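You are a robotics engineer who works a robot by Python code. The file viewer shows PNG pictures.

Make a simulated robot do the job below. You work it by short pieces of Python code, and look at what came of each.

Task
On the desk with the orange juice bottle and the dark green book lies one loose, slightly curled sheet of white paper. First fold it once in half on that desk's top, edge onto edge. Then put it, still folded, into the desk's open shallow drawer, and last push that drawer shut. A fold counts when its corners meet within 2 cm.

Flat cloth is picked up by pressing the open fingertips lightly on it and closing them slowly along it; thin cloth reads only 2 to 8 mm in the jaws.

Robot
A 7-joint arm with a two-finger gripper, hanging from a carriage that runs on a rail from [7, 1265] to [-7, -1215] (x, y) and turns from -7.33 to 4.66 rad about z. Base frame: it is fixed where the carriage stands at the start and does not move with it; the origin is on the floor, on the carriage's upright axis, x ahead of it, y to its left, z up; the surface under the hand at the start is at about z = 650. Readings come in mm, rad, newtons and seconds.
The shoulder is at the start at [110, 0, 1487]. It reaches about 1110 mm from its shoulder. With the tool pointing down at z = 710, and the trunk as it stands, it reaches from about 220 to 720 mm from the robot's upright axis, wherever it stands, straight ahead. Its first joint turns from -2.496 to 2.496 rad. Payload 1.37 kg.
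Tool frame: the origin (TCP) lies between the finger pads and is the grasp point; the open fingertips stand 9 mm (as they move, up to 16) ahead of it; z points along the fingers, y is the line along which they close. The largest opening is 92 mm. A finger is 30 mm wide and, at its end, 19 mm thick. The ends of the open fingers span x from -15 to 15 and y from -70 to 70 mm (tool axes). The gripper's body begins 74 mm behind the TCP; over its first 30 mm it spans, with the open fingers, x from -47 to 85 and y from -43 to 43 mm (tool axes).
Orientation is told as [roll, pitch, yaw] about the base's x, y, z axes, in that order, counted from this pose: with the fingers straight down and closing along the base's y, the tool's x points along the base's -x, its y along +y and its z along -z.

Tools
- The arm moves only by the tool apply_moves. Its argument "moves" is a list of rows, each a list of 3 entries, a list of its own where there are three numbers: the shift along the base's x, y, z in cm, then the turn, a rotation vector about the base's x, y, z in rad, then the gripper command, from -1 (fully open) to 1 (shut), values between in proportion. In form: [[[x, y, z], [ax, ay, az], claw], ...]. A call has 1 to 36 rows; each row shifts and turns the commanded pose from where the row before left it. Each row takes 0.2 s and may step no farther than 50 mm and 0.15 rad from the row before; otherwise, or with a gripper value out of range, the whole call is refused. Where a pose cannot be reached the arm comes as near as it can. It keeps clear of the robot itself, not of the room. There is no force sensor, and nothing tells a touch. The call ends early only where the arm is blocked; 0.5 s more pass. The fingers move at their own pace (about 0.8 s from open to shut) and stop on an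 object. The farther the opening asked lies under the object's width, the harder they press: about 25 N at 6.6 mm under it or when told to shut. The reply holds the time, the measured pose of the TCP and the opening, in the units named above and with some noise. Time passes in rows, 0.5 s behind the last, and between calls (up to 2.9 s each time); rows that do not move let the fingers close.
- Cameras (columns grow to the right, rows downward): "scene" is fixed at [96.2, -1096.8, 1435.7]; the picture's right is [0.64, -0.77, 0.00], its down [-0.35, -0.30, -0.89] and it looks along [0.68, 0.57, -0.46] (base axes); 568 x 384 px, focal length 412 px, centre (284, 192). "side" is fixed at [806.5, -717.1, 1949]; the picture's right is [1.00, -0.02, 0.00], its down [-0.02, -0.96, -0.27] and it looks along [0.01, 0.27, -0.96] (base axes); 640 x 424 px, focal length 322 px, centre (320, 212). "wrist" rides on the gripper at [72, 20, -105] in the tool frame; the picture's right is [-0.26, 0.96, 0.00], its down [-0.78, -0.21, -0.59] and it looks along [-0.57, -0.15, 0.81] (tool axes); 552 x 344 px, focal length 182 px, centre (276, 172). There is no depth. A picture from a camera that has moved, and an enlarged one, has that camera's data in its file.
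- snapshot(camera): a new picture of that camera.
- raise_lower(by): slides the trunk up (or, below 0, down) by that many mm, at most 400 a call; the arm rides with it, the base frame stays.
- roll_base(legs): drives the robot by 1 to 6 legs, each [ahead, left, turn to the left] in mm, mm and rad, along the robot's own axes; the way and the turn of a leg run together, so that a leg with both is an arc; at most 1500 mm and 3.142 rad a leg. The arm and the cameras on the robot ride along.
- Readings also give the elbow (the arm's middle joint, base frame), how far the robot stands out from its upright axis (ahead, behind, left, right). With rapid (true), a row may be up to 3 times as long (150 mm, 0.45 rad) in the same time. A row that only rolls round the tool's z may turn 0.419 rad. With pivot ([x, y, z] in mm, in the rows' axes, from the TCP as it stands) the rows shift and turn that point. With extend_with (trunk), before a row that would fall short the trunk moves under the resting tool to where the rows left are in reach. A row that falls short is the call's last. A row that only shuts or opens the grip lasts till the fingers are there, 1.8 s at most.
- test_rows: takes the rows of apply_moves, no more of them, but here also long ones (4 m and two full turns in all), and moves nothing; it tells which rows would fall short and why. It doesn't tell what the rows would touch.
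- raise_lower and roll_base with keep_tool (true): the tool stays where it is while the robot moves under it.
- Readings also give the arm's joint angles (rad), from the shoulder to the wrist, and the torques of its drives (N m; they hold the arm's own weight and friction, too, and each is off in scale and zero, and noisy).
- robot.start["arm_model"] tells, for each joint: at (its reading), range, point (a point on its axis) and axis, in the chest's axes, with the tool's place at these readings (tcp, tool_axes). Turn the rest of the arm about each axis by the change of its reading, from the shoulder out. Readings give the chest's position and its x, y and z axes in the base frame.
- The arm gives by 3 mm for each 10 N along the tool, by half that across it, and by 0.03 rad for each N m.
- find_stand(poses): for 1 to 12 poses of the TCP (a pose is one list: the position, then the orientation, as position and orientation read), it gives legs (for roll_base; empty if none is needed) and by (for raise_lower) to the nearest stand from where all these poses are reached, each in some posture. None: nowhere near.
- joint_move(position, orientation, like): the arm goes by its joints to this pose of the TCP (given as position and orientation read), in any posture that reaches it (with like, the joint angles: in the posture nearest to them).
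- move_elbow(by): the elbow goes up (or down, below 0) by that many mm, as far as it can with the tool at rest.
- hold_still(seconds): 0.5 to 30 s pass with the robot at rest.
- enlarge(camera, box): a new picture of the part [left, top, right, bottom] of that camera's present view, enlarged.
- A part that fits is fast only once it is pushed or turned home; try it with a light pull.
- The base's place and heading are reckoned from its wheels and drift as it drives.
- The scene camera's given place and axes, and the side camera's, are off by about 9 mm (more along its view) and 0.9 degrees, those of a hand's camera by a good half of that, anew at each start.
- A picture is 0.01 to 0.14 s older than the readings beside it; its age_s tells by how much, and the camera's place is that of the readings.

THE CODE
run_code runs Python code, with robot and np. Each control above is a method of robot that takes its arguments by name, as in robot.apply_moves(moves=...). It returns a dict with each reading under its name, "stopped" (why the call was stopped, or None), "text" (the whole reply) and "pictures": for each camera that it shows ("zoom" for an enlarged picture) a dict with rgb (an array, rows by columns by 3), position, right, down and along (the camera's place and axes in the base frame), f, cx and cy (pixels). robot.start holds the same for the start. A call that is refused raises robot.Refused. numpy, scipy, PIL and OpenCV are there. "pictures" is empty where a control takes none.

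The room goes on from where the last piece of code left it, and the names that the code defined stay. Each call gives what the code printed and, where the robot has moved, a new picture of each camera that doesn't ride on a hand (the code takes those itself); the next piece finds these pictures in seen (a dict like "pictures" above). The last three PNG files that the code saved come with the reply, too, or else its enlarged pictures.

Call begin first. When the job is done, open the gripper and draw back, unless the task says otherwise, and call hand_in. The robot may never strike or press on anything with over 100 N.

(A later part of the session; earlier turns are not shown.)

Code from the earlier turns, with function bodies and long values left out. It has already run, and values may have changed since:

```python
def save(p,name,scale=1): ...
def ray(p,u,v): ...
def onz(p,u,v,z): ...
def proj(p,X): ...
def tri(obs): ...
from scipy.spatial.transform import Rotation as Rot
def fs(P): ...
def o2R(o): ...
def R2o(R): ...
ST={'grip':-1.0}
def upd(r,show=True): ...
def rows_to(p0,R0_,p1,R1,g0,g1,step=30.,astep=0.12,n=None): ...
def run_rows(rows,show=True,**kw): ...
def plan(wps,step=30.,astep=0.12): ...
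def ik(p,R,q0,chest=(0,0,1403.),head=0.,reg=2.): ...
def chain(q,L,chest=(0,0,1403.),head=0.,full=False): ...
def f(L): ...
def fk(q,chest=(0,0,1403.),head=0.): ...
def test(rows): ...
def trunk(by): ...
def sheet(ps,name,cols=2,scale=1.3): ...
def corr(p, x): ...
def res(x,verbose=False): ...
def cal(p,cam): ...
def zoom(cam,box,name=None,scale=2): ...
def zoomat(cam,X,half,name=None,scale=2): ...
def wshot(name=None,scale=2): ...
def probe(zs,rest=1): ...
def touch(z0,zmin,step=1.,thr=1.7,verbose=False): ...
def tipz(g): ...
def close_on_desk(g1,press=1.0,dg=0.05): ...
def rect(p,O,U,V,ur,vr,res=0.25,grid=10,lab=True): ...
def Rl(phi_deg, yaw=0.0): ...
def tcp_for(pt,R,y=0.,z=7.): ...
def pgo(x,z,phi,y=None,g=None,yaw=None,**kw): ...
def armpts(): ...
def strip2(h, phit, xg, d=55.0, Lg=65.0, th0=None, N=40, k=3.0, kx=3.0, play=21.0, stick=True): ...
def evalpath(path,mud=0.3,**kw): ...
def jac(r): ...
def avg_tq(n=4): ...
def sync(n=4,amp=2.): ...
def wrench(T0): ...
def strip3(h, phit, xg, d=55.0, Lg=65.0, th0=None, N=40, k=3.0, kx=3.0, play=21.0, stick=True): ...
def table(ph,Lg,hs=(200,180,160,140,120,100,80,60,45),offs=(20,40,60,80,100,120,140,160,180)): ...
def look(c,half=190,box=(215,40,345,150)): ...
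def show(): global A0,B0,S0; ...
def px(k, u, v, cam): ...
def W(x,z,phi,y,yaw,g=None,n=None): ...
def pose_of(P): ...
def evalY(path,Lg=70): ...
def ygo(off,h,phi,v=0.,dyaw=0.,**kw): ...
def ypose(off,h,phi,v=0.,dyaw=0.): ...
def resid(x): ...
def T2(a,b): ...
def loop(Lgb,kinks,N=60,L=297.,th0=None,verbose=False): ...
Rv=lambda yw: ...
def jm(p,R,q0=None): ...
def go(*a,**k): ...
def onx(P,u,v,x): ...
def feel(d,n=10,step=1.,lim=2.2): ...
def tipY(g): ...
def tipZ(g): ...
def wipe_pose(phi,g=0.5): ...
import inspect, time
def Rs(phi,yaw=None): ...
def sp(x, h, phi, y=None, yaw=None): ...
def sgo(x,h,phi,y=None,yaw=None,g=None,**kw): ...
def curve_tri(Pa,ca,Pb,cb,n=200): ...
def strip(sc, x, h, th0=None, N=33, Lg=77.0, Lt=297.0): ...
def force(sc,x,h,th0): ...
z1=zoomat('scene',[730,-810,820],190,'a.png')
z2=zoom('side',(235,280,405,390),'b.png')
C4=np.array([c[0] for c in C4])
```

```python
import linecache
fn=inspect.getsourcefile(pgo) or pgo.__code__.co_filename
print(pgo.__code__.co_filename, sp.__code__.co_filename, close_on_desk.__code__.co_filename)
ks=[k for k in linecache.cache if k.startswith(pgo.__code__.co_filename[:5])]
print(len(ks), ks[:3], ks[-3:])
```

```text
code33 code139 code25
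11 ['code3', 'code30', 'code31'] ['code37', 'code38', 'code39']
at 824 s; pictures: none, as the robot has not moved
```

```python
PYAW=0.069
def cy(x): return -804.5+PYAW*(x-720)
go(tcp_for([515,-825,800],Rl(80,PYAW)),Rl(80,PYAW),-0.6)
r=robot.roll_base(legs=[[0,130,0]]); upd(r); print(r['robot x, y, heading'])
ST['cp']=ST['p'].copy(); ST['cR']=ST['R'].copy(); sync()
R=Rl(76,PYAW); jm(tcp_for([530,cy(530),830],R),R,[0,-0.05,0,0.35,0,0.05,1.57]); sync()
def page(a,x=634.,h0=6.,rad=103.):
    # a: roll in degrees; grip goes on a half circle about the left edge
    Rz=Rot.from_euler('z',PYAW).as_matrix(); ar=np.radians(a)
    R=Rz@Rot.from_euler('x',-ar).as_matrix()@Rl(88,0)
    pt=np.array([x,cy(x),800+h0])+Rz@np.array([0,rad*(1-np.cos(ar)),rad*np.sin(ar)])
    return tcp_for(pt,R),R
R=Rl(74,PYAW)
print(test(plan([(tcp_for([633,cy(633),803],R),R,None,1)]+[(*page(a),None,1) for a in range(0,181,10)])))
z1=zoomat('scene',[700,-800,820],190,'a.png'); z2=zoom('side',(215,280,385,390),'b.png'); w=wshot('c.png')
```

```text
t 827.7 p [509.1, -824.1, 802.1] o [1.393, 0.004, -1.5] w 74.5 q [0.037, -0.119, -0.012, 0.326, -0.26, 0.15, 1.768] elb [68.1, -837.7, 969.0] stopped None
t 829.1 p [509.8, -695.7, 802.2] o [1.393, 0.002, -1.5] w 74.5 q [0.037, -0.119, -0.012, 0.326, -0.26, 0.15, 1.768] elb [68.1, -710.4, 966.0] stopped None
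[-6.7, -721.0, -0.006]
sync [-0.625  0.65   0.625] [0.715 0.112 0.13 ] [0. 0. 0.]
like [-0.06 -0.13  0.24  0.36  0.19  0.1   1.86] 0.01
t 833.9 p [523.6, -817.5, 831.5] o [1.325, -0.004, -1.499] w 74.5 q [-0.049, -0.131, 0.237, 0.36, 0.161, 0.094, 1.876] elb [76.9, -832.7, 998.7] stopped None
sync [-1.05  -0.95  -0.425] [0.862 0.654 0.497] [ 0.    -0.001  0.   ]
every row is in reach
at 836 s; pictures: scene, side, a.png, b.png, c.png
```

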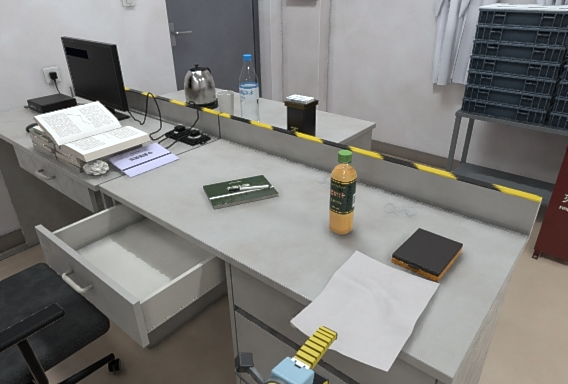

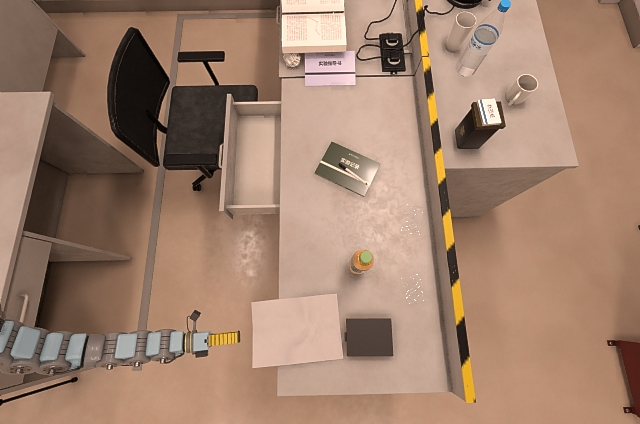

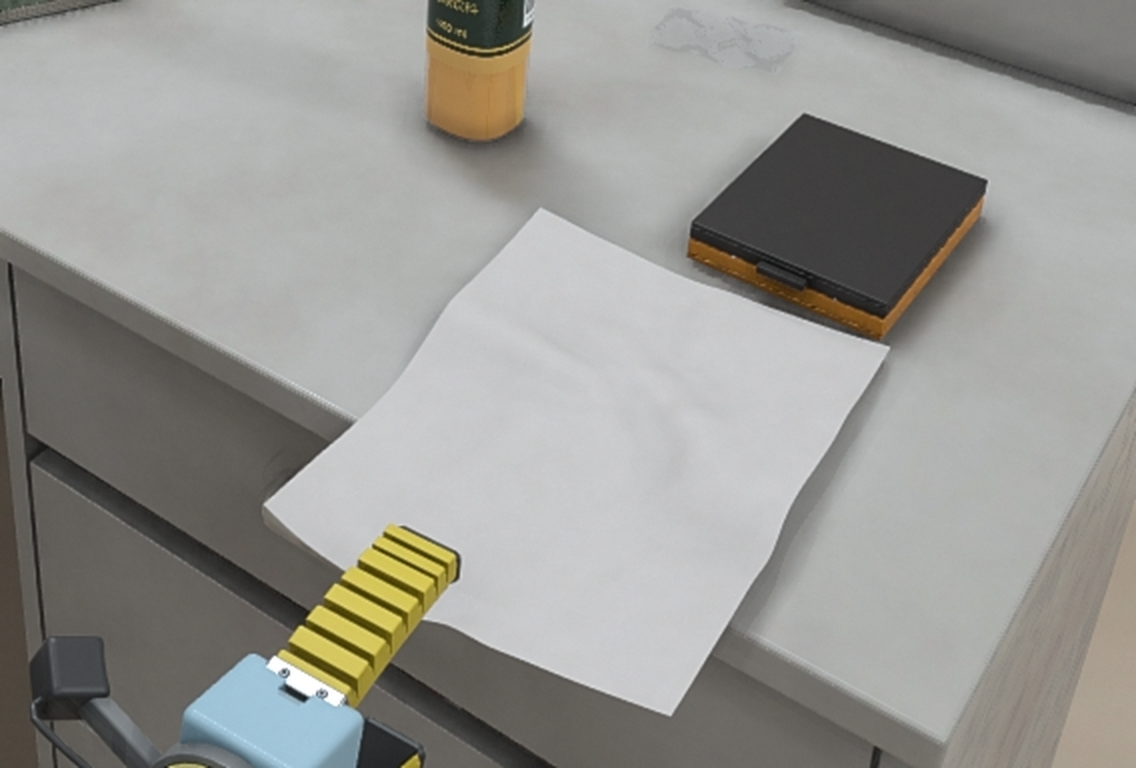

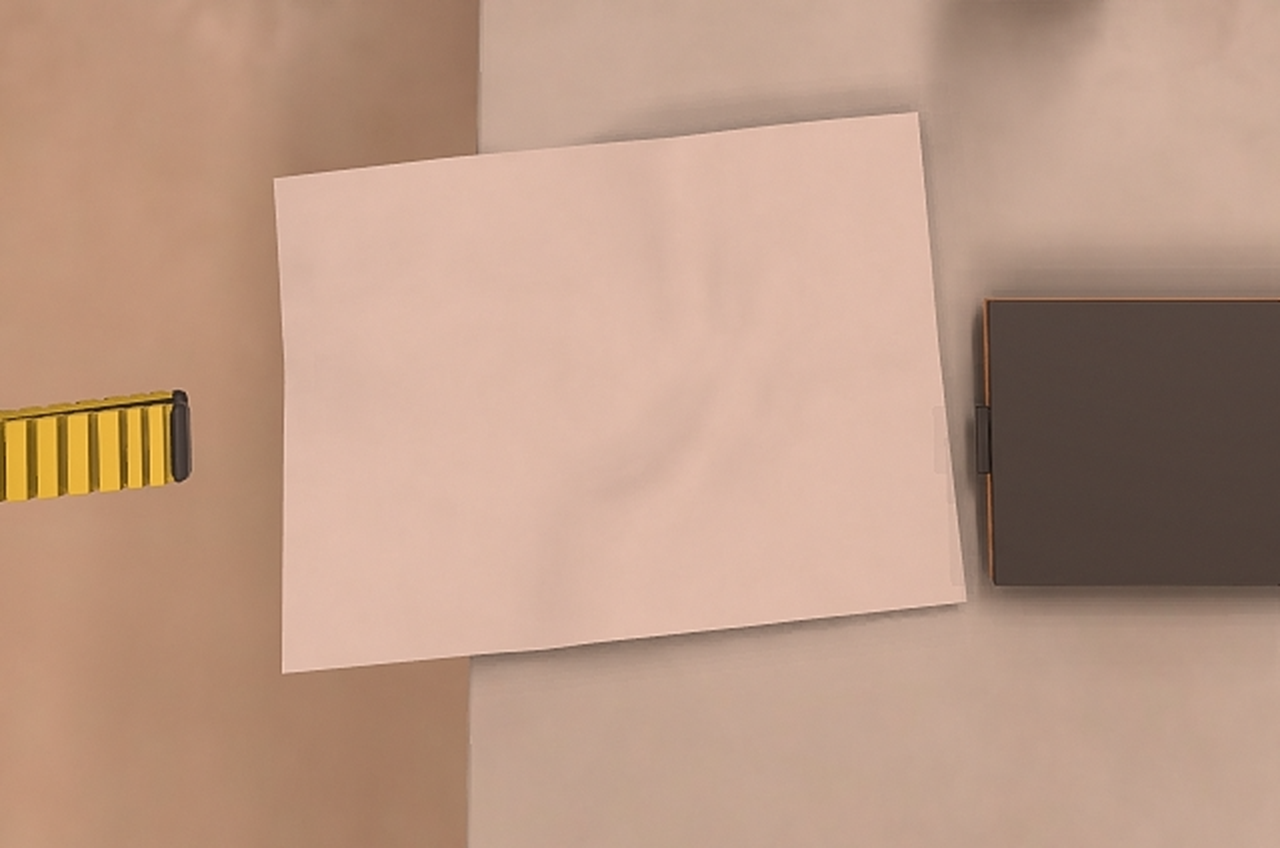

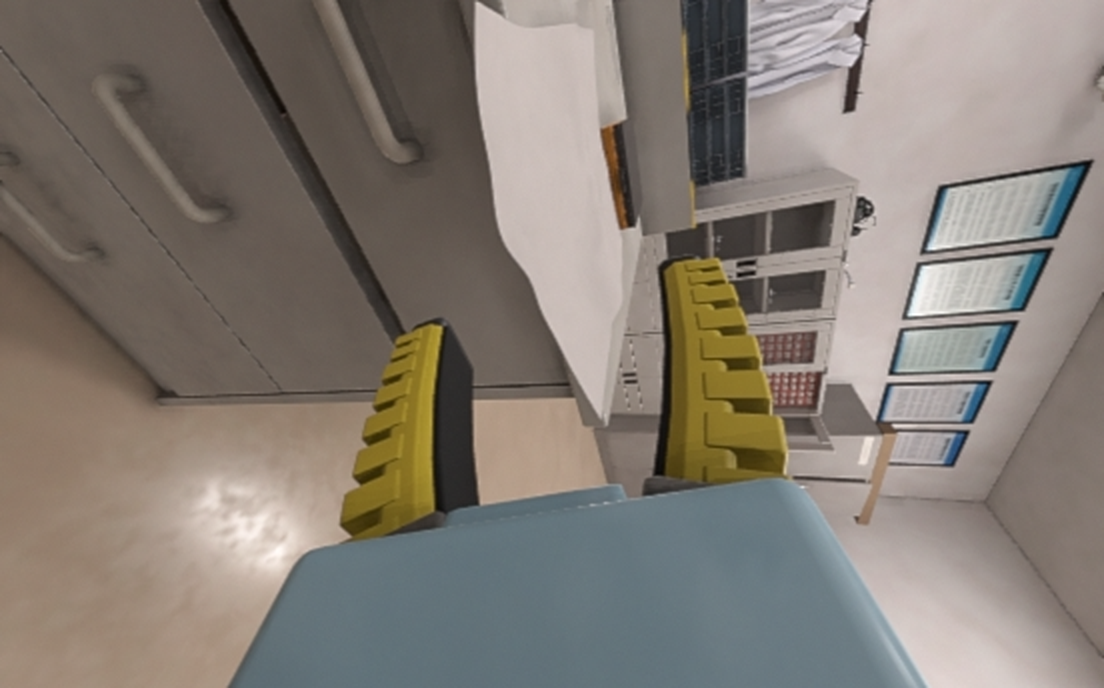

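```python
t1=T2((459,558),(191,478))[0]; t2=T2((405,526),(189,403))[0]; print(t1,t2, ST['R'].T@(t1-ST['p']), ST['R'].T@(t2-ST['p']))
PY=cy(634)
pgo(545,803,88,y=cy(545),step=15.)
pgo(630,802,88,y=cy(630),step=12.)
LC=[720,-780,850]; BX=(225,230,385,380)
look(LC,210,BX)
pgo(632,802,88,y=cy(632),g=0.2,n=5,show=False); go(g=0.75,n=4,show=False); go(g=0.95,n=3); go(n=2,show=False)
look(LC,210,BX); show()
```

```text
[ 549.2 -830.8  875.9] [ 548.2 -802.8  877. ] [-14.271  49.953  14.218] [13.724 51.373 14.907]
t 837.0 p [538.6, -814.8, 801.9] o [1.538, 0.006, -1.504] w 74.5 q [-0.15, -0.063, 0.168, 0.216, 0.173, 0.279, 1.796] elb [118.2, -809.7, 964.0] stopped None
t 839.0 p [623.8, -810.3, 801.3] o [1.538, 0.004, -1.505] w 74.5 q [-0.216, 0.017, 0.173, 0.145, 0.145, 0.288, 1.833] elb [206.4, -801.3, 964.4] stopped None
t 843.2 p [623.9, -809.8, 803.2] o [1.538, 0.004, -1.505] w 3.2 q [-0.216, 0.019, 0.173, 0.145, 0.145, 0.286, 1.833] elb [206.5, -796.2, 964.8] stopped None
at 844 s; pictures: scene, side, a.png, b.png, c.png
```

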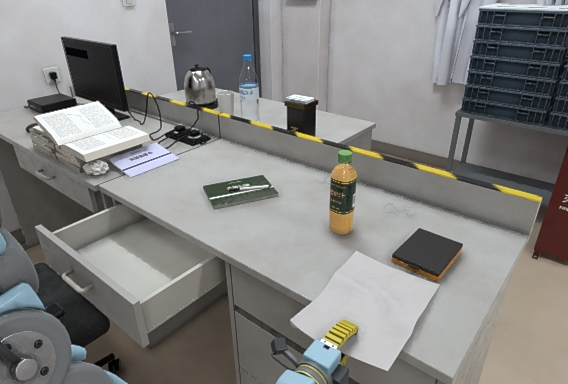

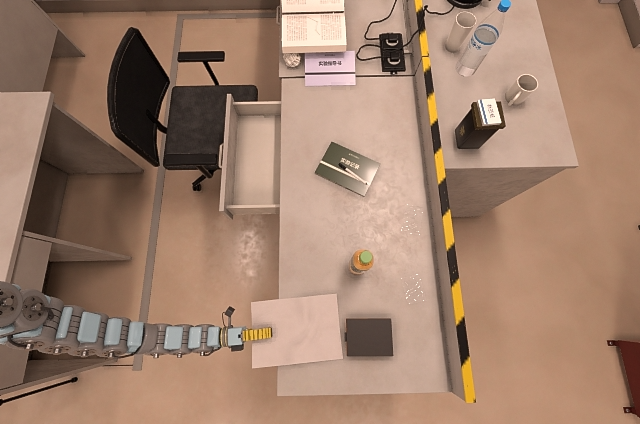

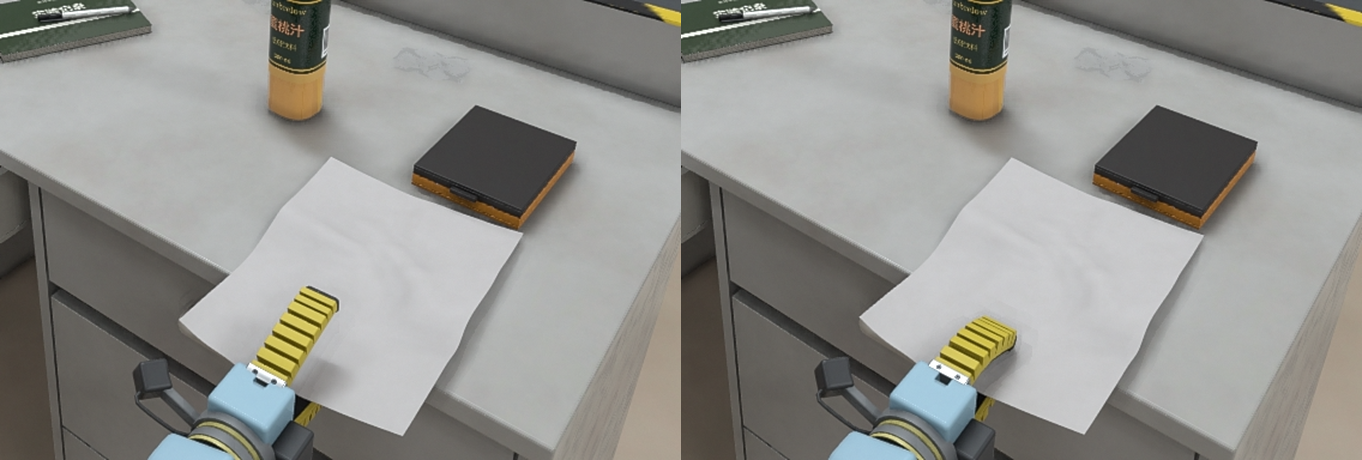

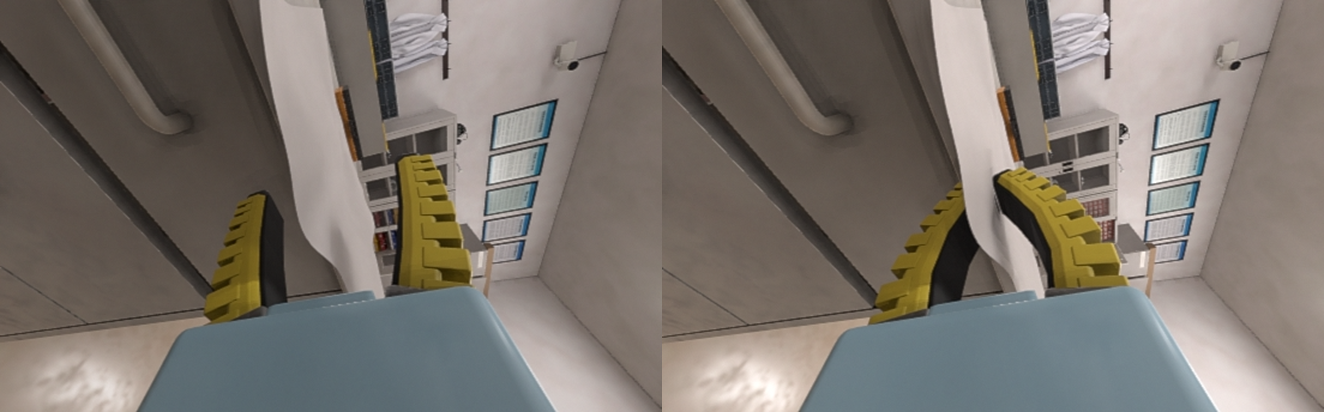

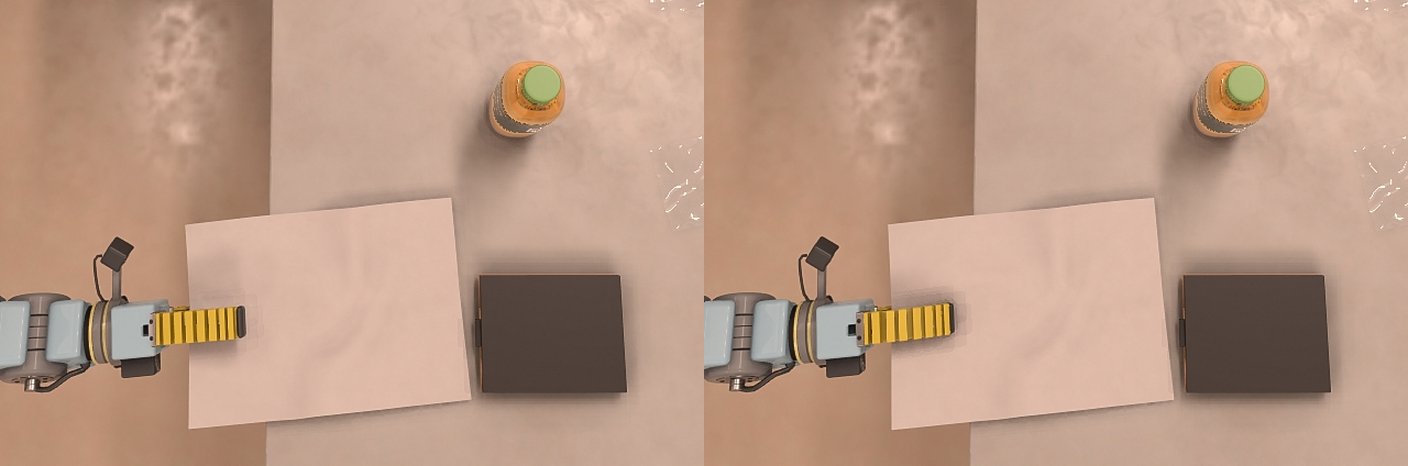

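```python
def pg(a0,a1,da=5,**k):
    rows=plan([(*page(a,x=632.,**k),None,1) for a in np.arange(a0,a1+0.1,da)]); t=test(rows)
    if not t.startswith('every'): print(t); raise RuntimeError
    ST['bad']=False; run_rows(rows)
    if ST['bad']: raise RuntimeError
LC=[720,-720,880]
pg(0,30,h0=3.); look(LC,230,BX)
pg(35,60,h0=3.); look(LC,230,BX)
show()
```

```text
t 845.9 p [624.8, -796.9, 857.7] o [1.535, -0.516, -1.507] w 3.2 q [-0.065, -0.03, 0.147, 0.269, 0.059, 0.183, 1.297] elb [173.6, -793.4, 973.0] stopped None
t 848.0 p [622.3, -758.8, 893.2] o [1.548, -1.041, -1.515] w 3.2 q [0.042, -0.052, 0.068, 0.332, -0.155, 0.134, 0.808] elb [157.6, -751.8, 974.2] stopped None
at 849 s; pictures: scene, side, a.png, b.png, c.png
```

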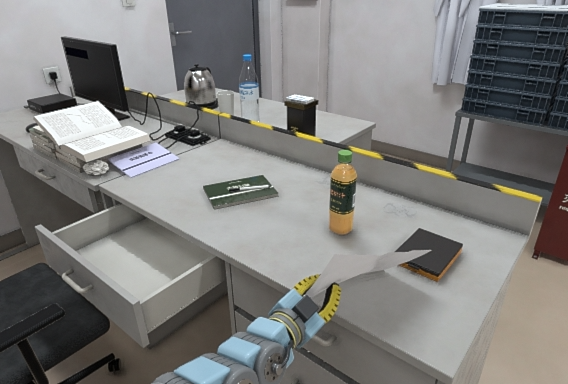

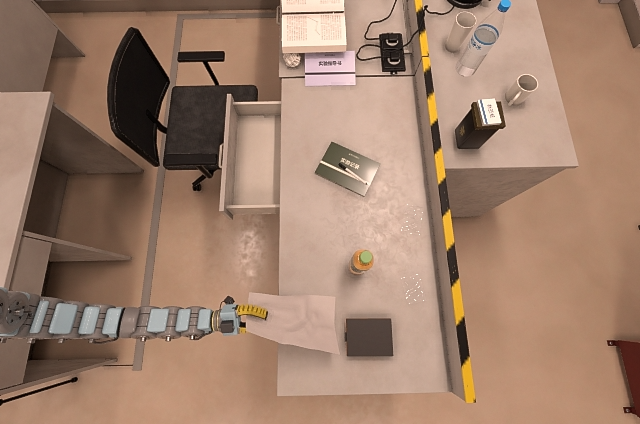

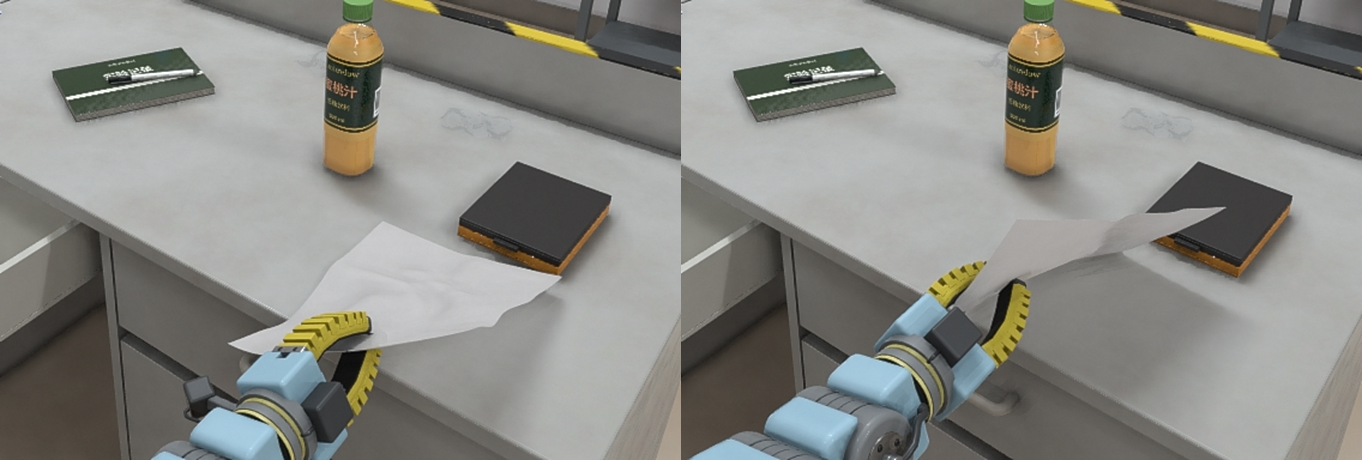

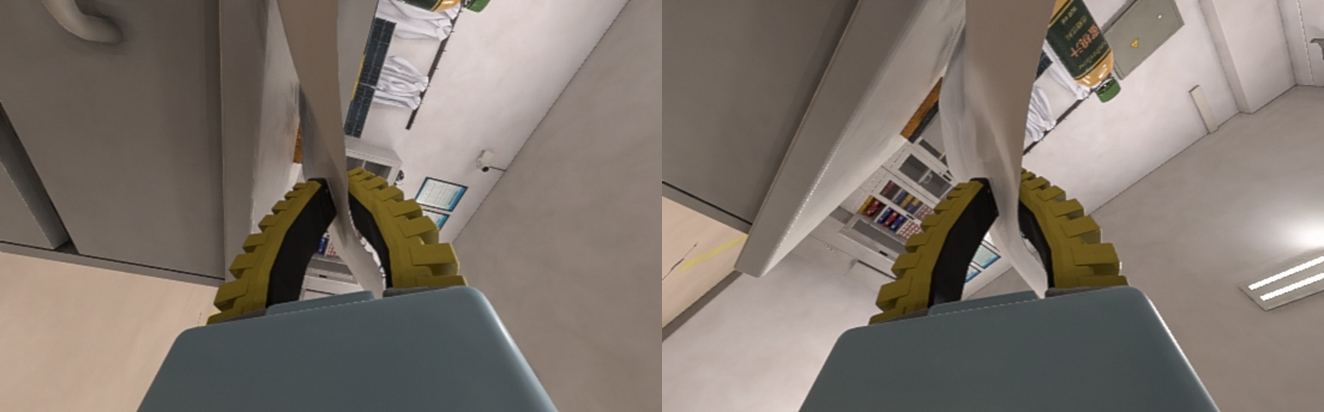

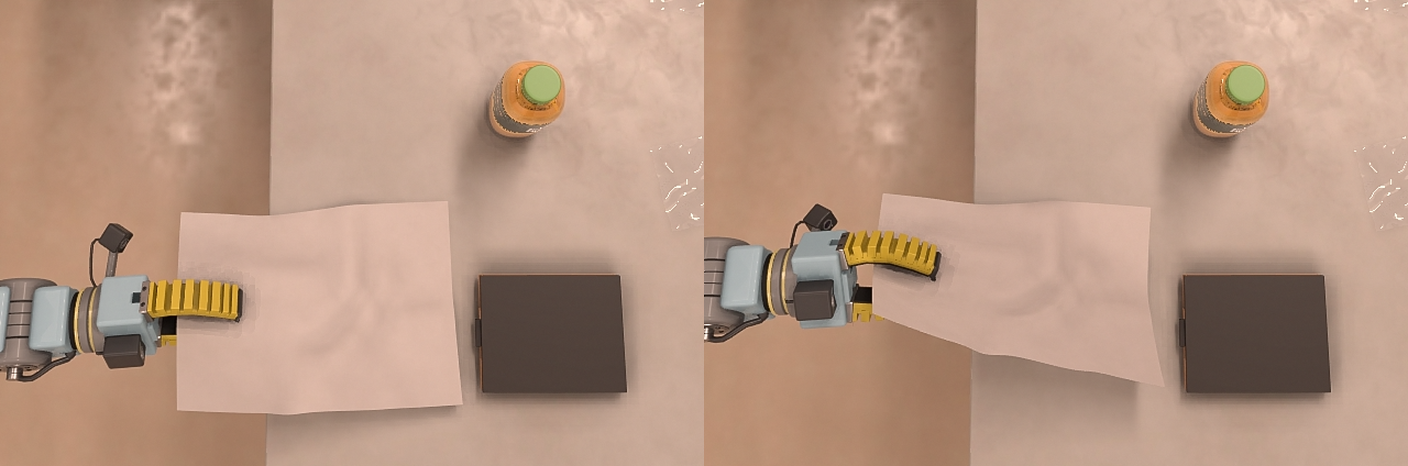

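```python
pg(65,90,h0=5.); look(LC,230,BX)
pg(95,120,h0=6.); look(LC,230,BX)
show()
```

```text
t 850.4 p [617.7, -706.7, 910.5] o [1.61, -1.564, -1.58] w 3.2 q [0.098, -0.066, -0.042, 0.356, -0.431, 0.122, 0.328] elb [150.7, -703.4, 971.0] stopped None
t 852.2 p [615.9, -655.8, 895.5] o [-1.608, -1.052, 1.64] w 3.2 q [0.222, -0.066, -0.162, 0.323, -0.691, 0.169, -0.22] elb [155.6, -643.5, 981.8] stopped None
at 853 s; pictures: scene, side, a.png, b.png, c.png
```

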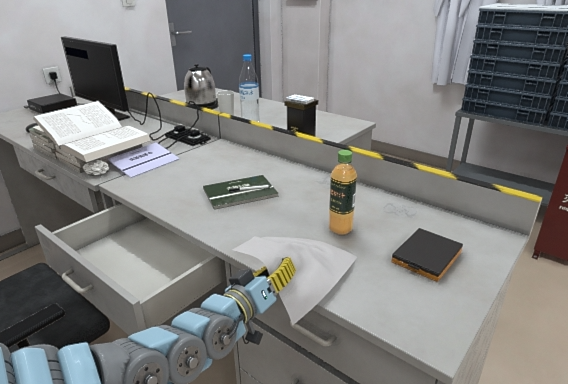

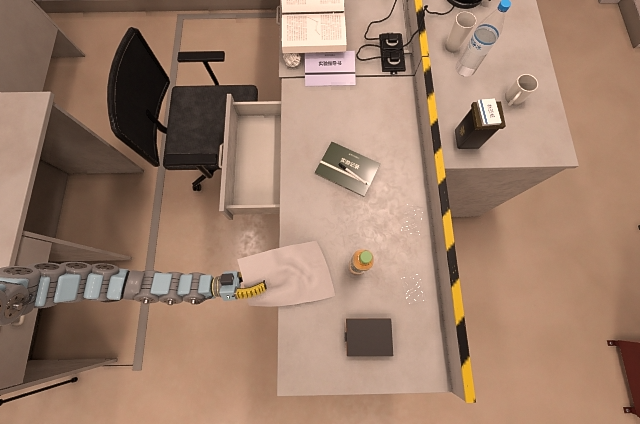

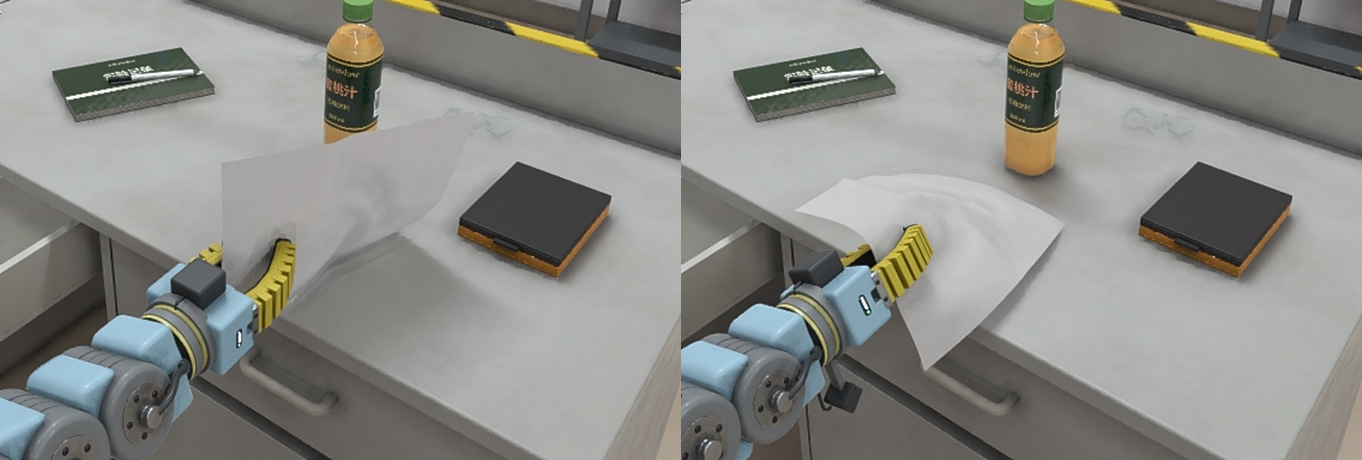

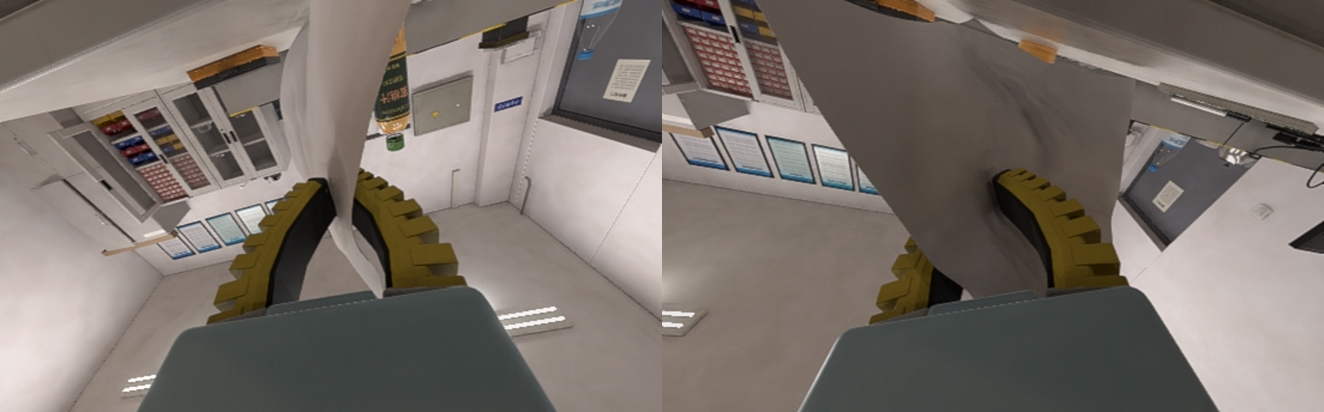

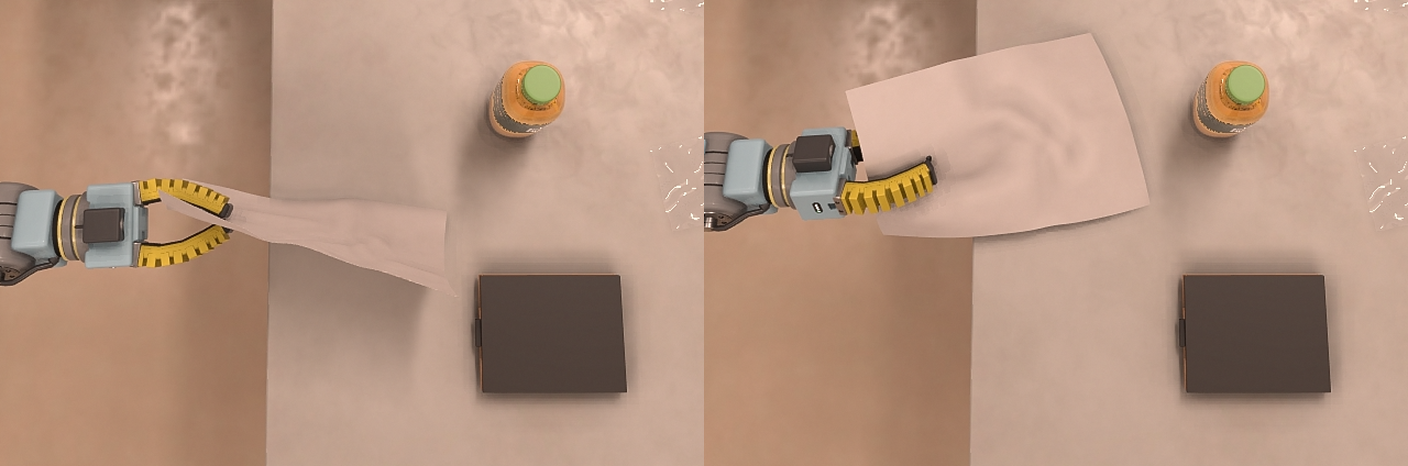

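```python
LC=[720,-620,840]; BX=(225,215,385,335)
pg(125,150,h0=10.); look(LC,230,BX)
pg(155,180,h0=16.); look(LC,230,BX)
p,R=page(180,x=644.,h0=12.); go(p,R,step=5.); look(LC,230,BX)
show()
```

```text
t 855.2 p [611.4, -618.5, 861.3] o [-1.606, -0.525, 1.641] w 3.2 q [0.417, -0.061, -0.223, 0.253, -0.843, 0.243, -0.836] elb [172.2, -617.3, 981.6] stopped None
t 857.1 p [611.0, -605.5, 816.9] o [-1.606, -0.004, 1.643] w 3.2 q [0.634, -0.028, -0.222, 0.147, -0.876, 0.319, -1.513] elb [198.5, -628.2, 969.6] stopped None
t 858.9 p [623.5, -604.6, 813.5] o [-1.606, -0.004, 1.643] w 3.2 q [0.668, -0.009, -0.229, 0.115, -0.855, 0.33, -1.574] elb [217.0, -631.7, 968.3] stopped None
at 859 s; pictures: scene, side, a.png, b.png, c.png
```

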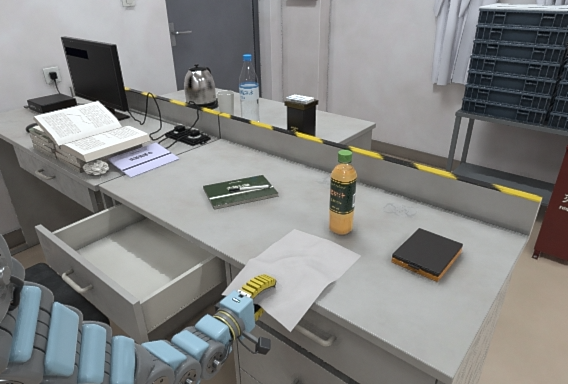

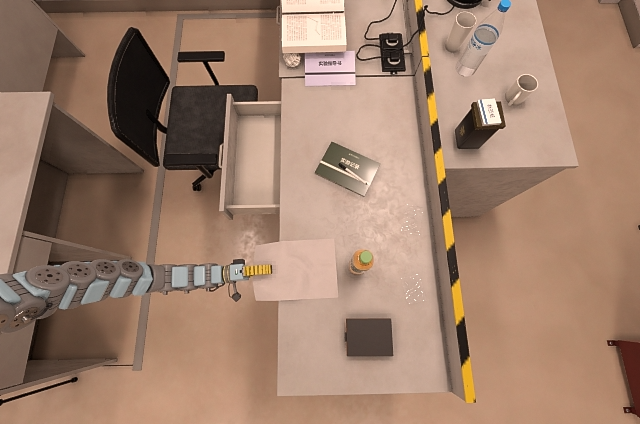

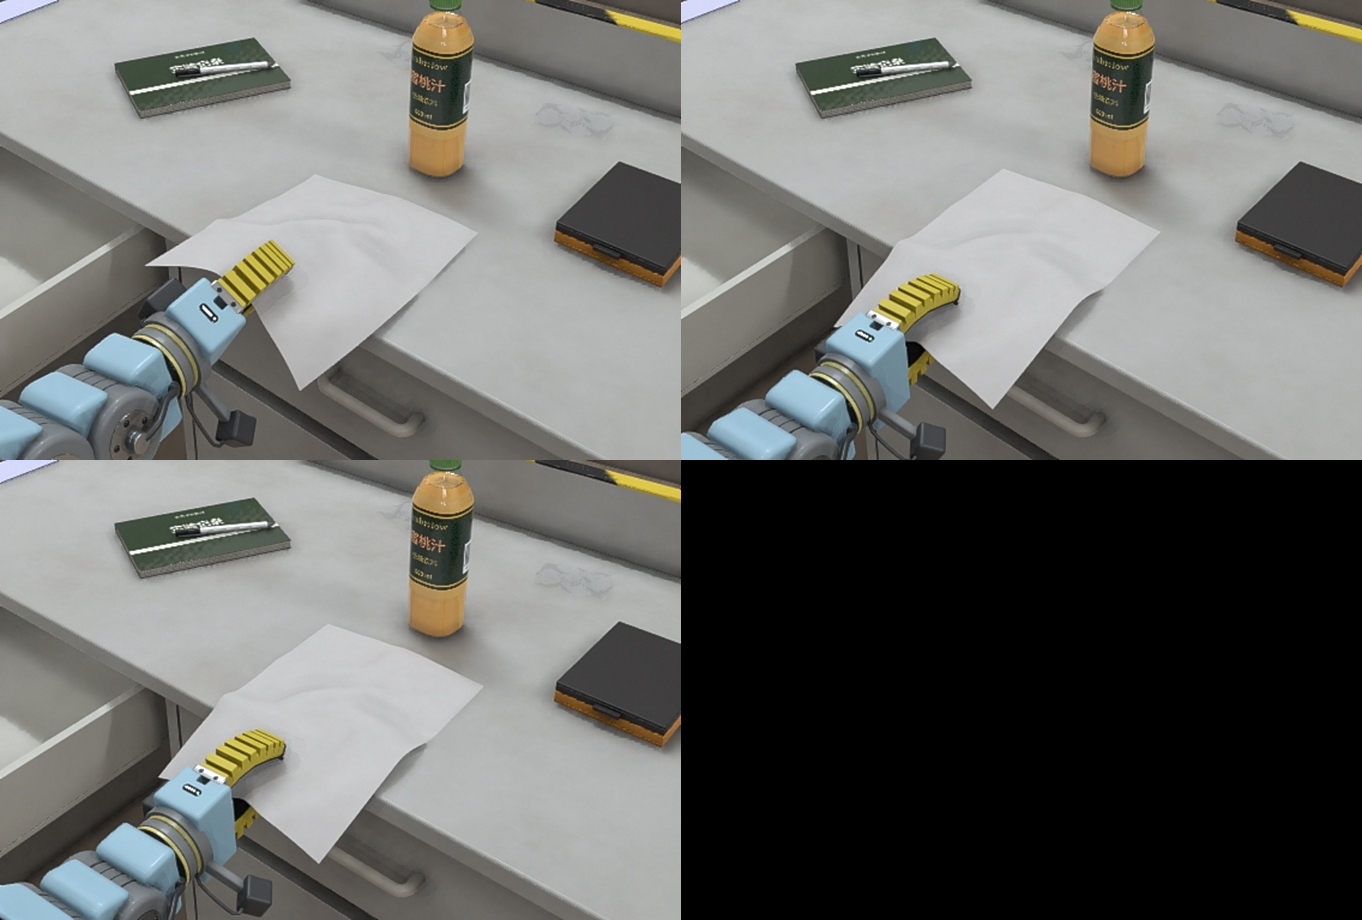

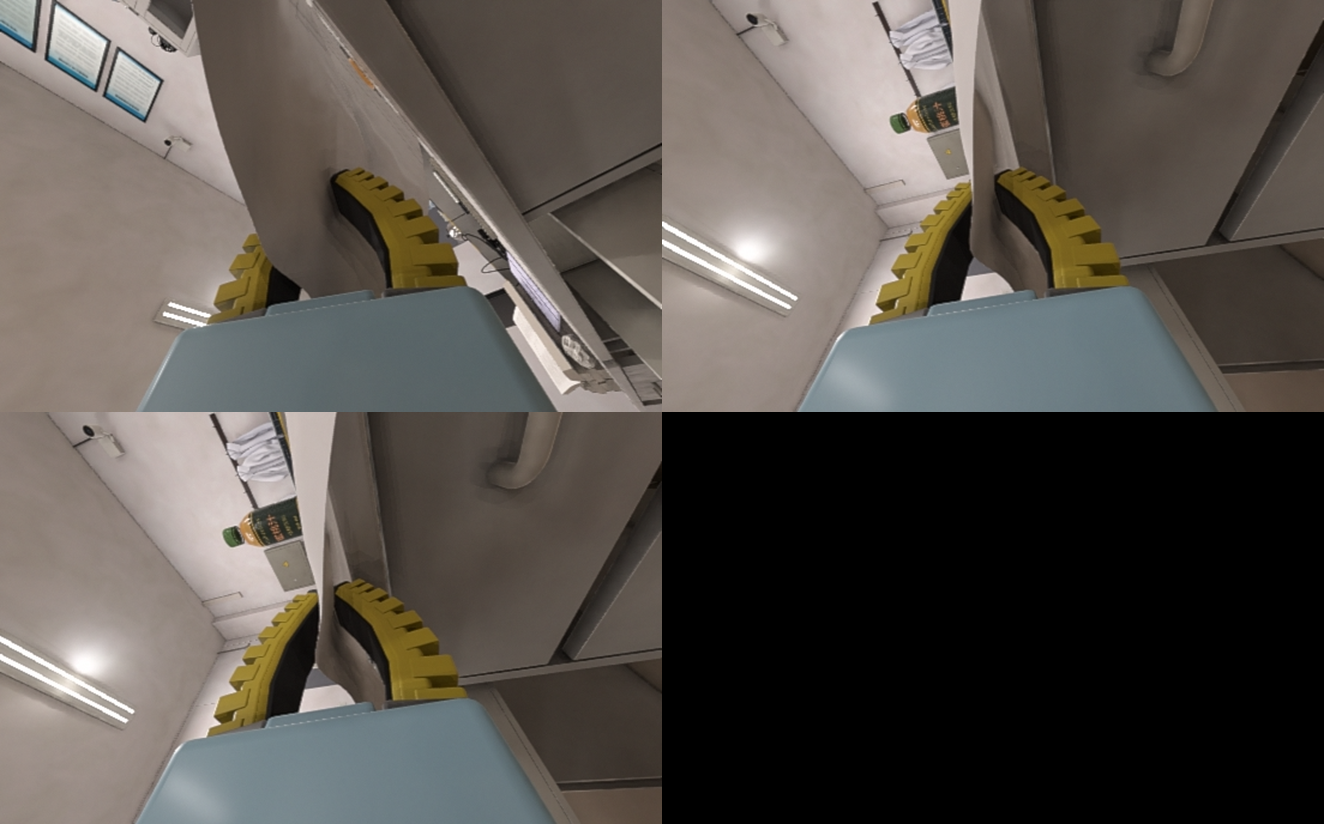

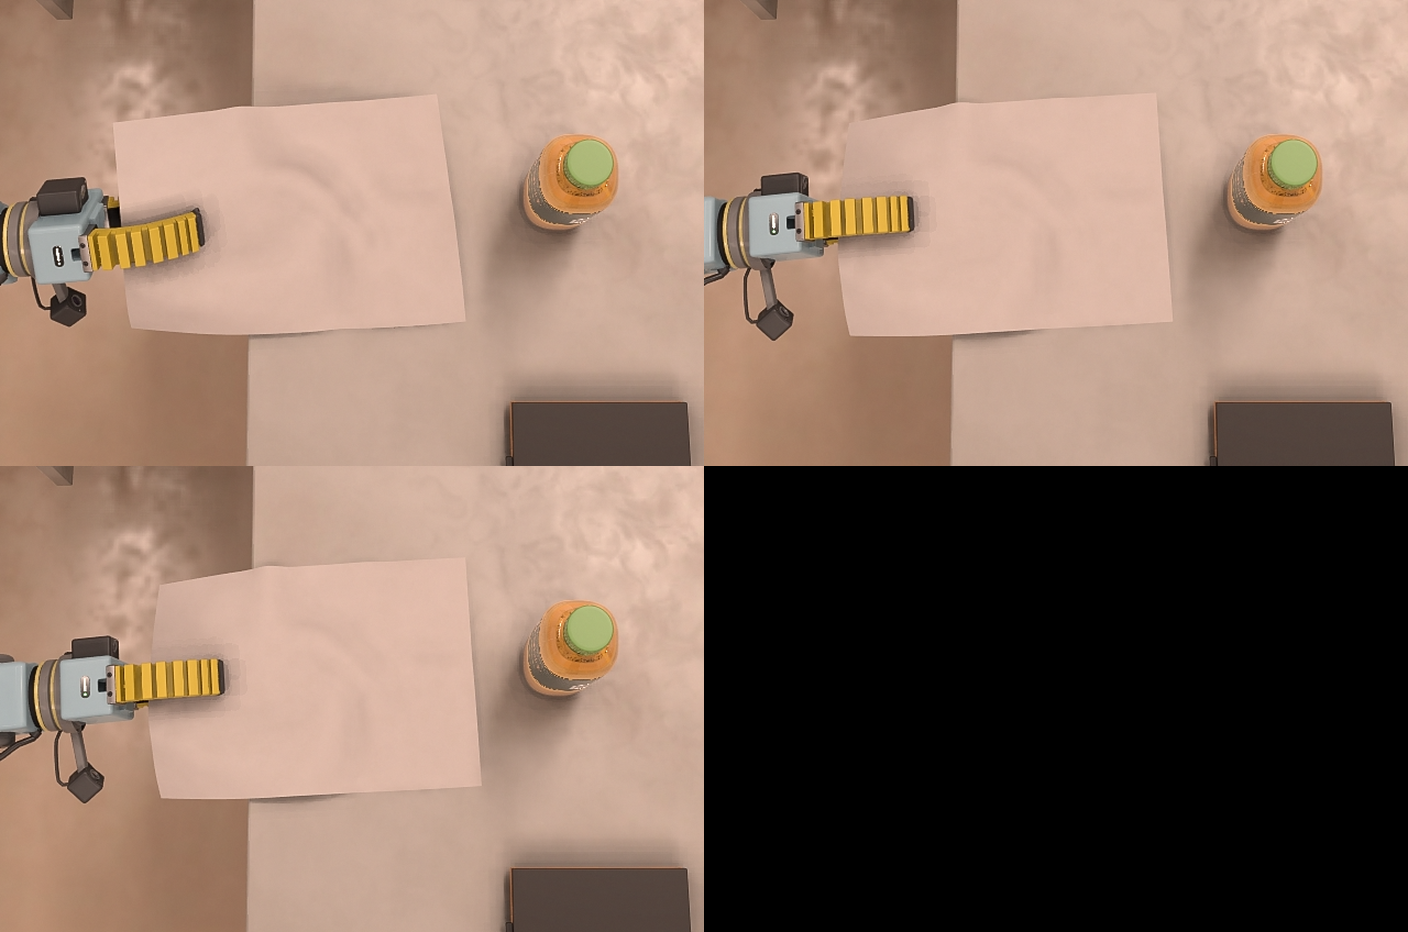

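```python
R=ST['cR'].copy()
go([637,-604,808],R,step=5.)
go([635,-604,800],R,g=0.3,n=4)
go([634,-604,782],R,g=-0.8,n=6)
look(LC,230,BX)
go([615,-605,775],R,step=6.)
look(LC,230,BX)
show()
```

```text
t 860.3 p [636.5, -604.6, 809.7] o [-1.604, -0.006, 1.643] w 3.2 q [0.709, 0.017, -0.234, 0.073, -0.82, 0.344, -1.648] elb [237.9, -646.4, 970.6] stopped None
t 861.6 p [635.3, -605.1, 801.1] o [-1.608, -0.004, 1.637] w 33.2 q [0.747, 0.047, -0.232, 0.019, -0.764, 0.377, -1.745] elb [247.0, -663.6, 975.3] stopped None
t 863.2 p [633.8, -602.8, 782.5] o [-1.604, -0.007, 1.641] w 83.1 q [0.155, 0.141, -0.126, -0.054, -0.131, 0.452, -1.763] elb [289.1, -667.0, 974.2] stopped None
t 864.4 p [613.4, -605.1, 775.0] o [-1.604, -0.007, 1.638] w 83.1 q [0.12, 0.103, -0.115, -0.003, -0.129, 0.426, -1.742] elb [253.9, -665.6, 962.8] stopped None
at 864 s; pictures: scene, side, a.png, b.png, c.png
```

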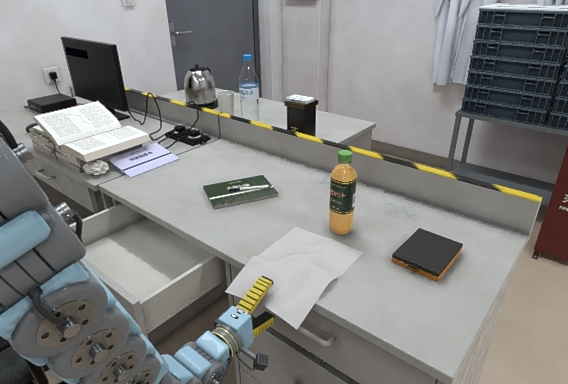

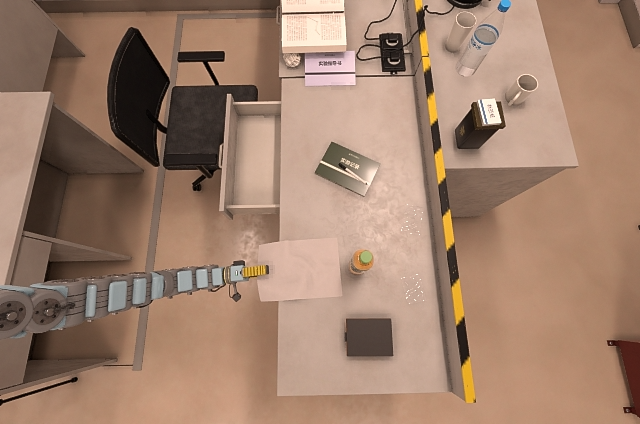

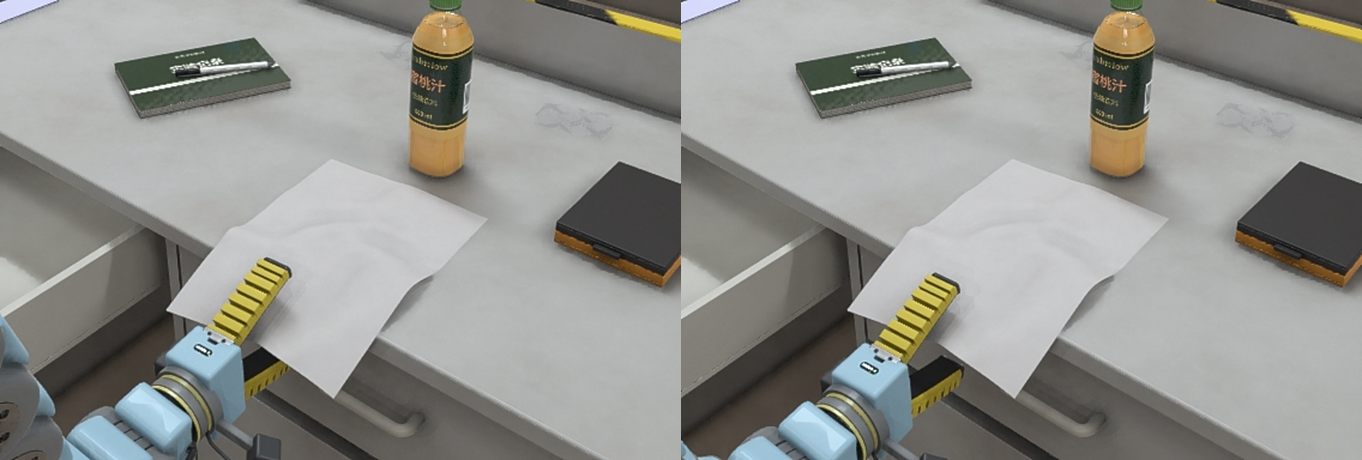

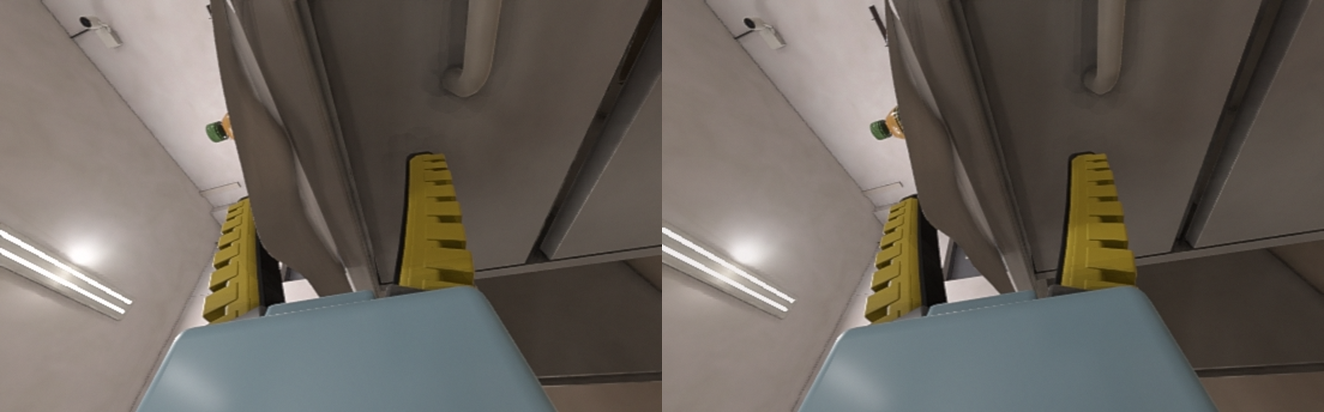

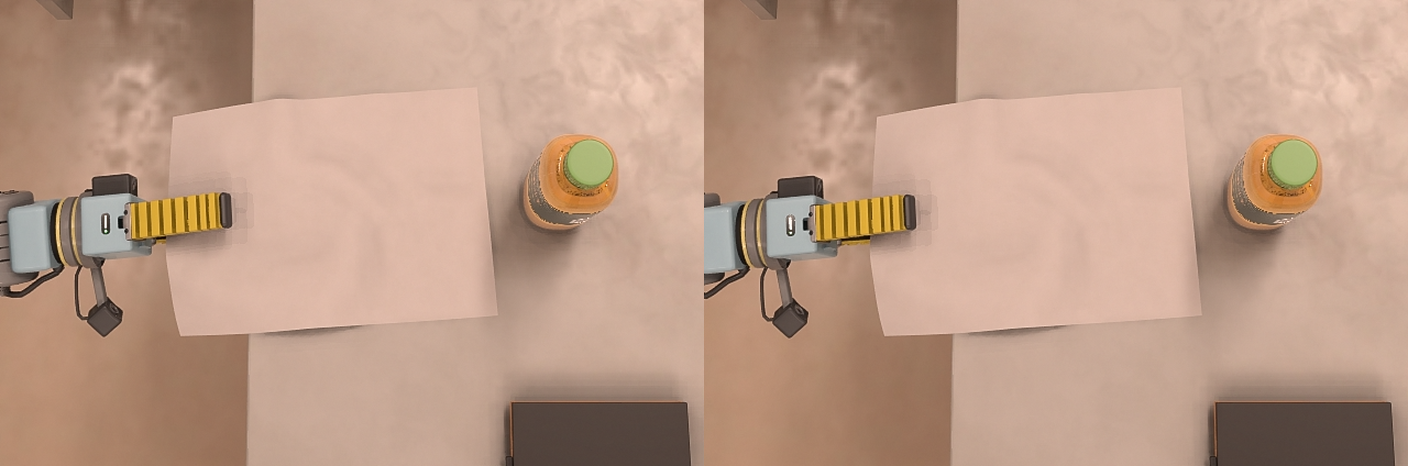

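```python
go([590,-606,783],R,step=10.,show=False); go([540,-608,790],R,step=20.,show=False)
go([530,-608,900],R,step=30.)
z1=zoomat('scene',[730,-600,810],170,'a.png'); z2=zoom('side',(235,225,365,315),'b.png'); w=wshot('c.png')
```

```text
t 867.6 p [530.3, -608.4, 900.2] o [-1.603, -0.007, 1.636] w 83.1 q [-0.063, -0.126, -0.15, 0.365, -0.257, 0.173, -1.618] elb [72.3, -646.0, 983.6] stopped None
at 868 s; pictures: scene, side, a.png, b.png, c.png
```

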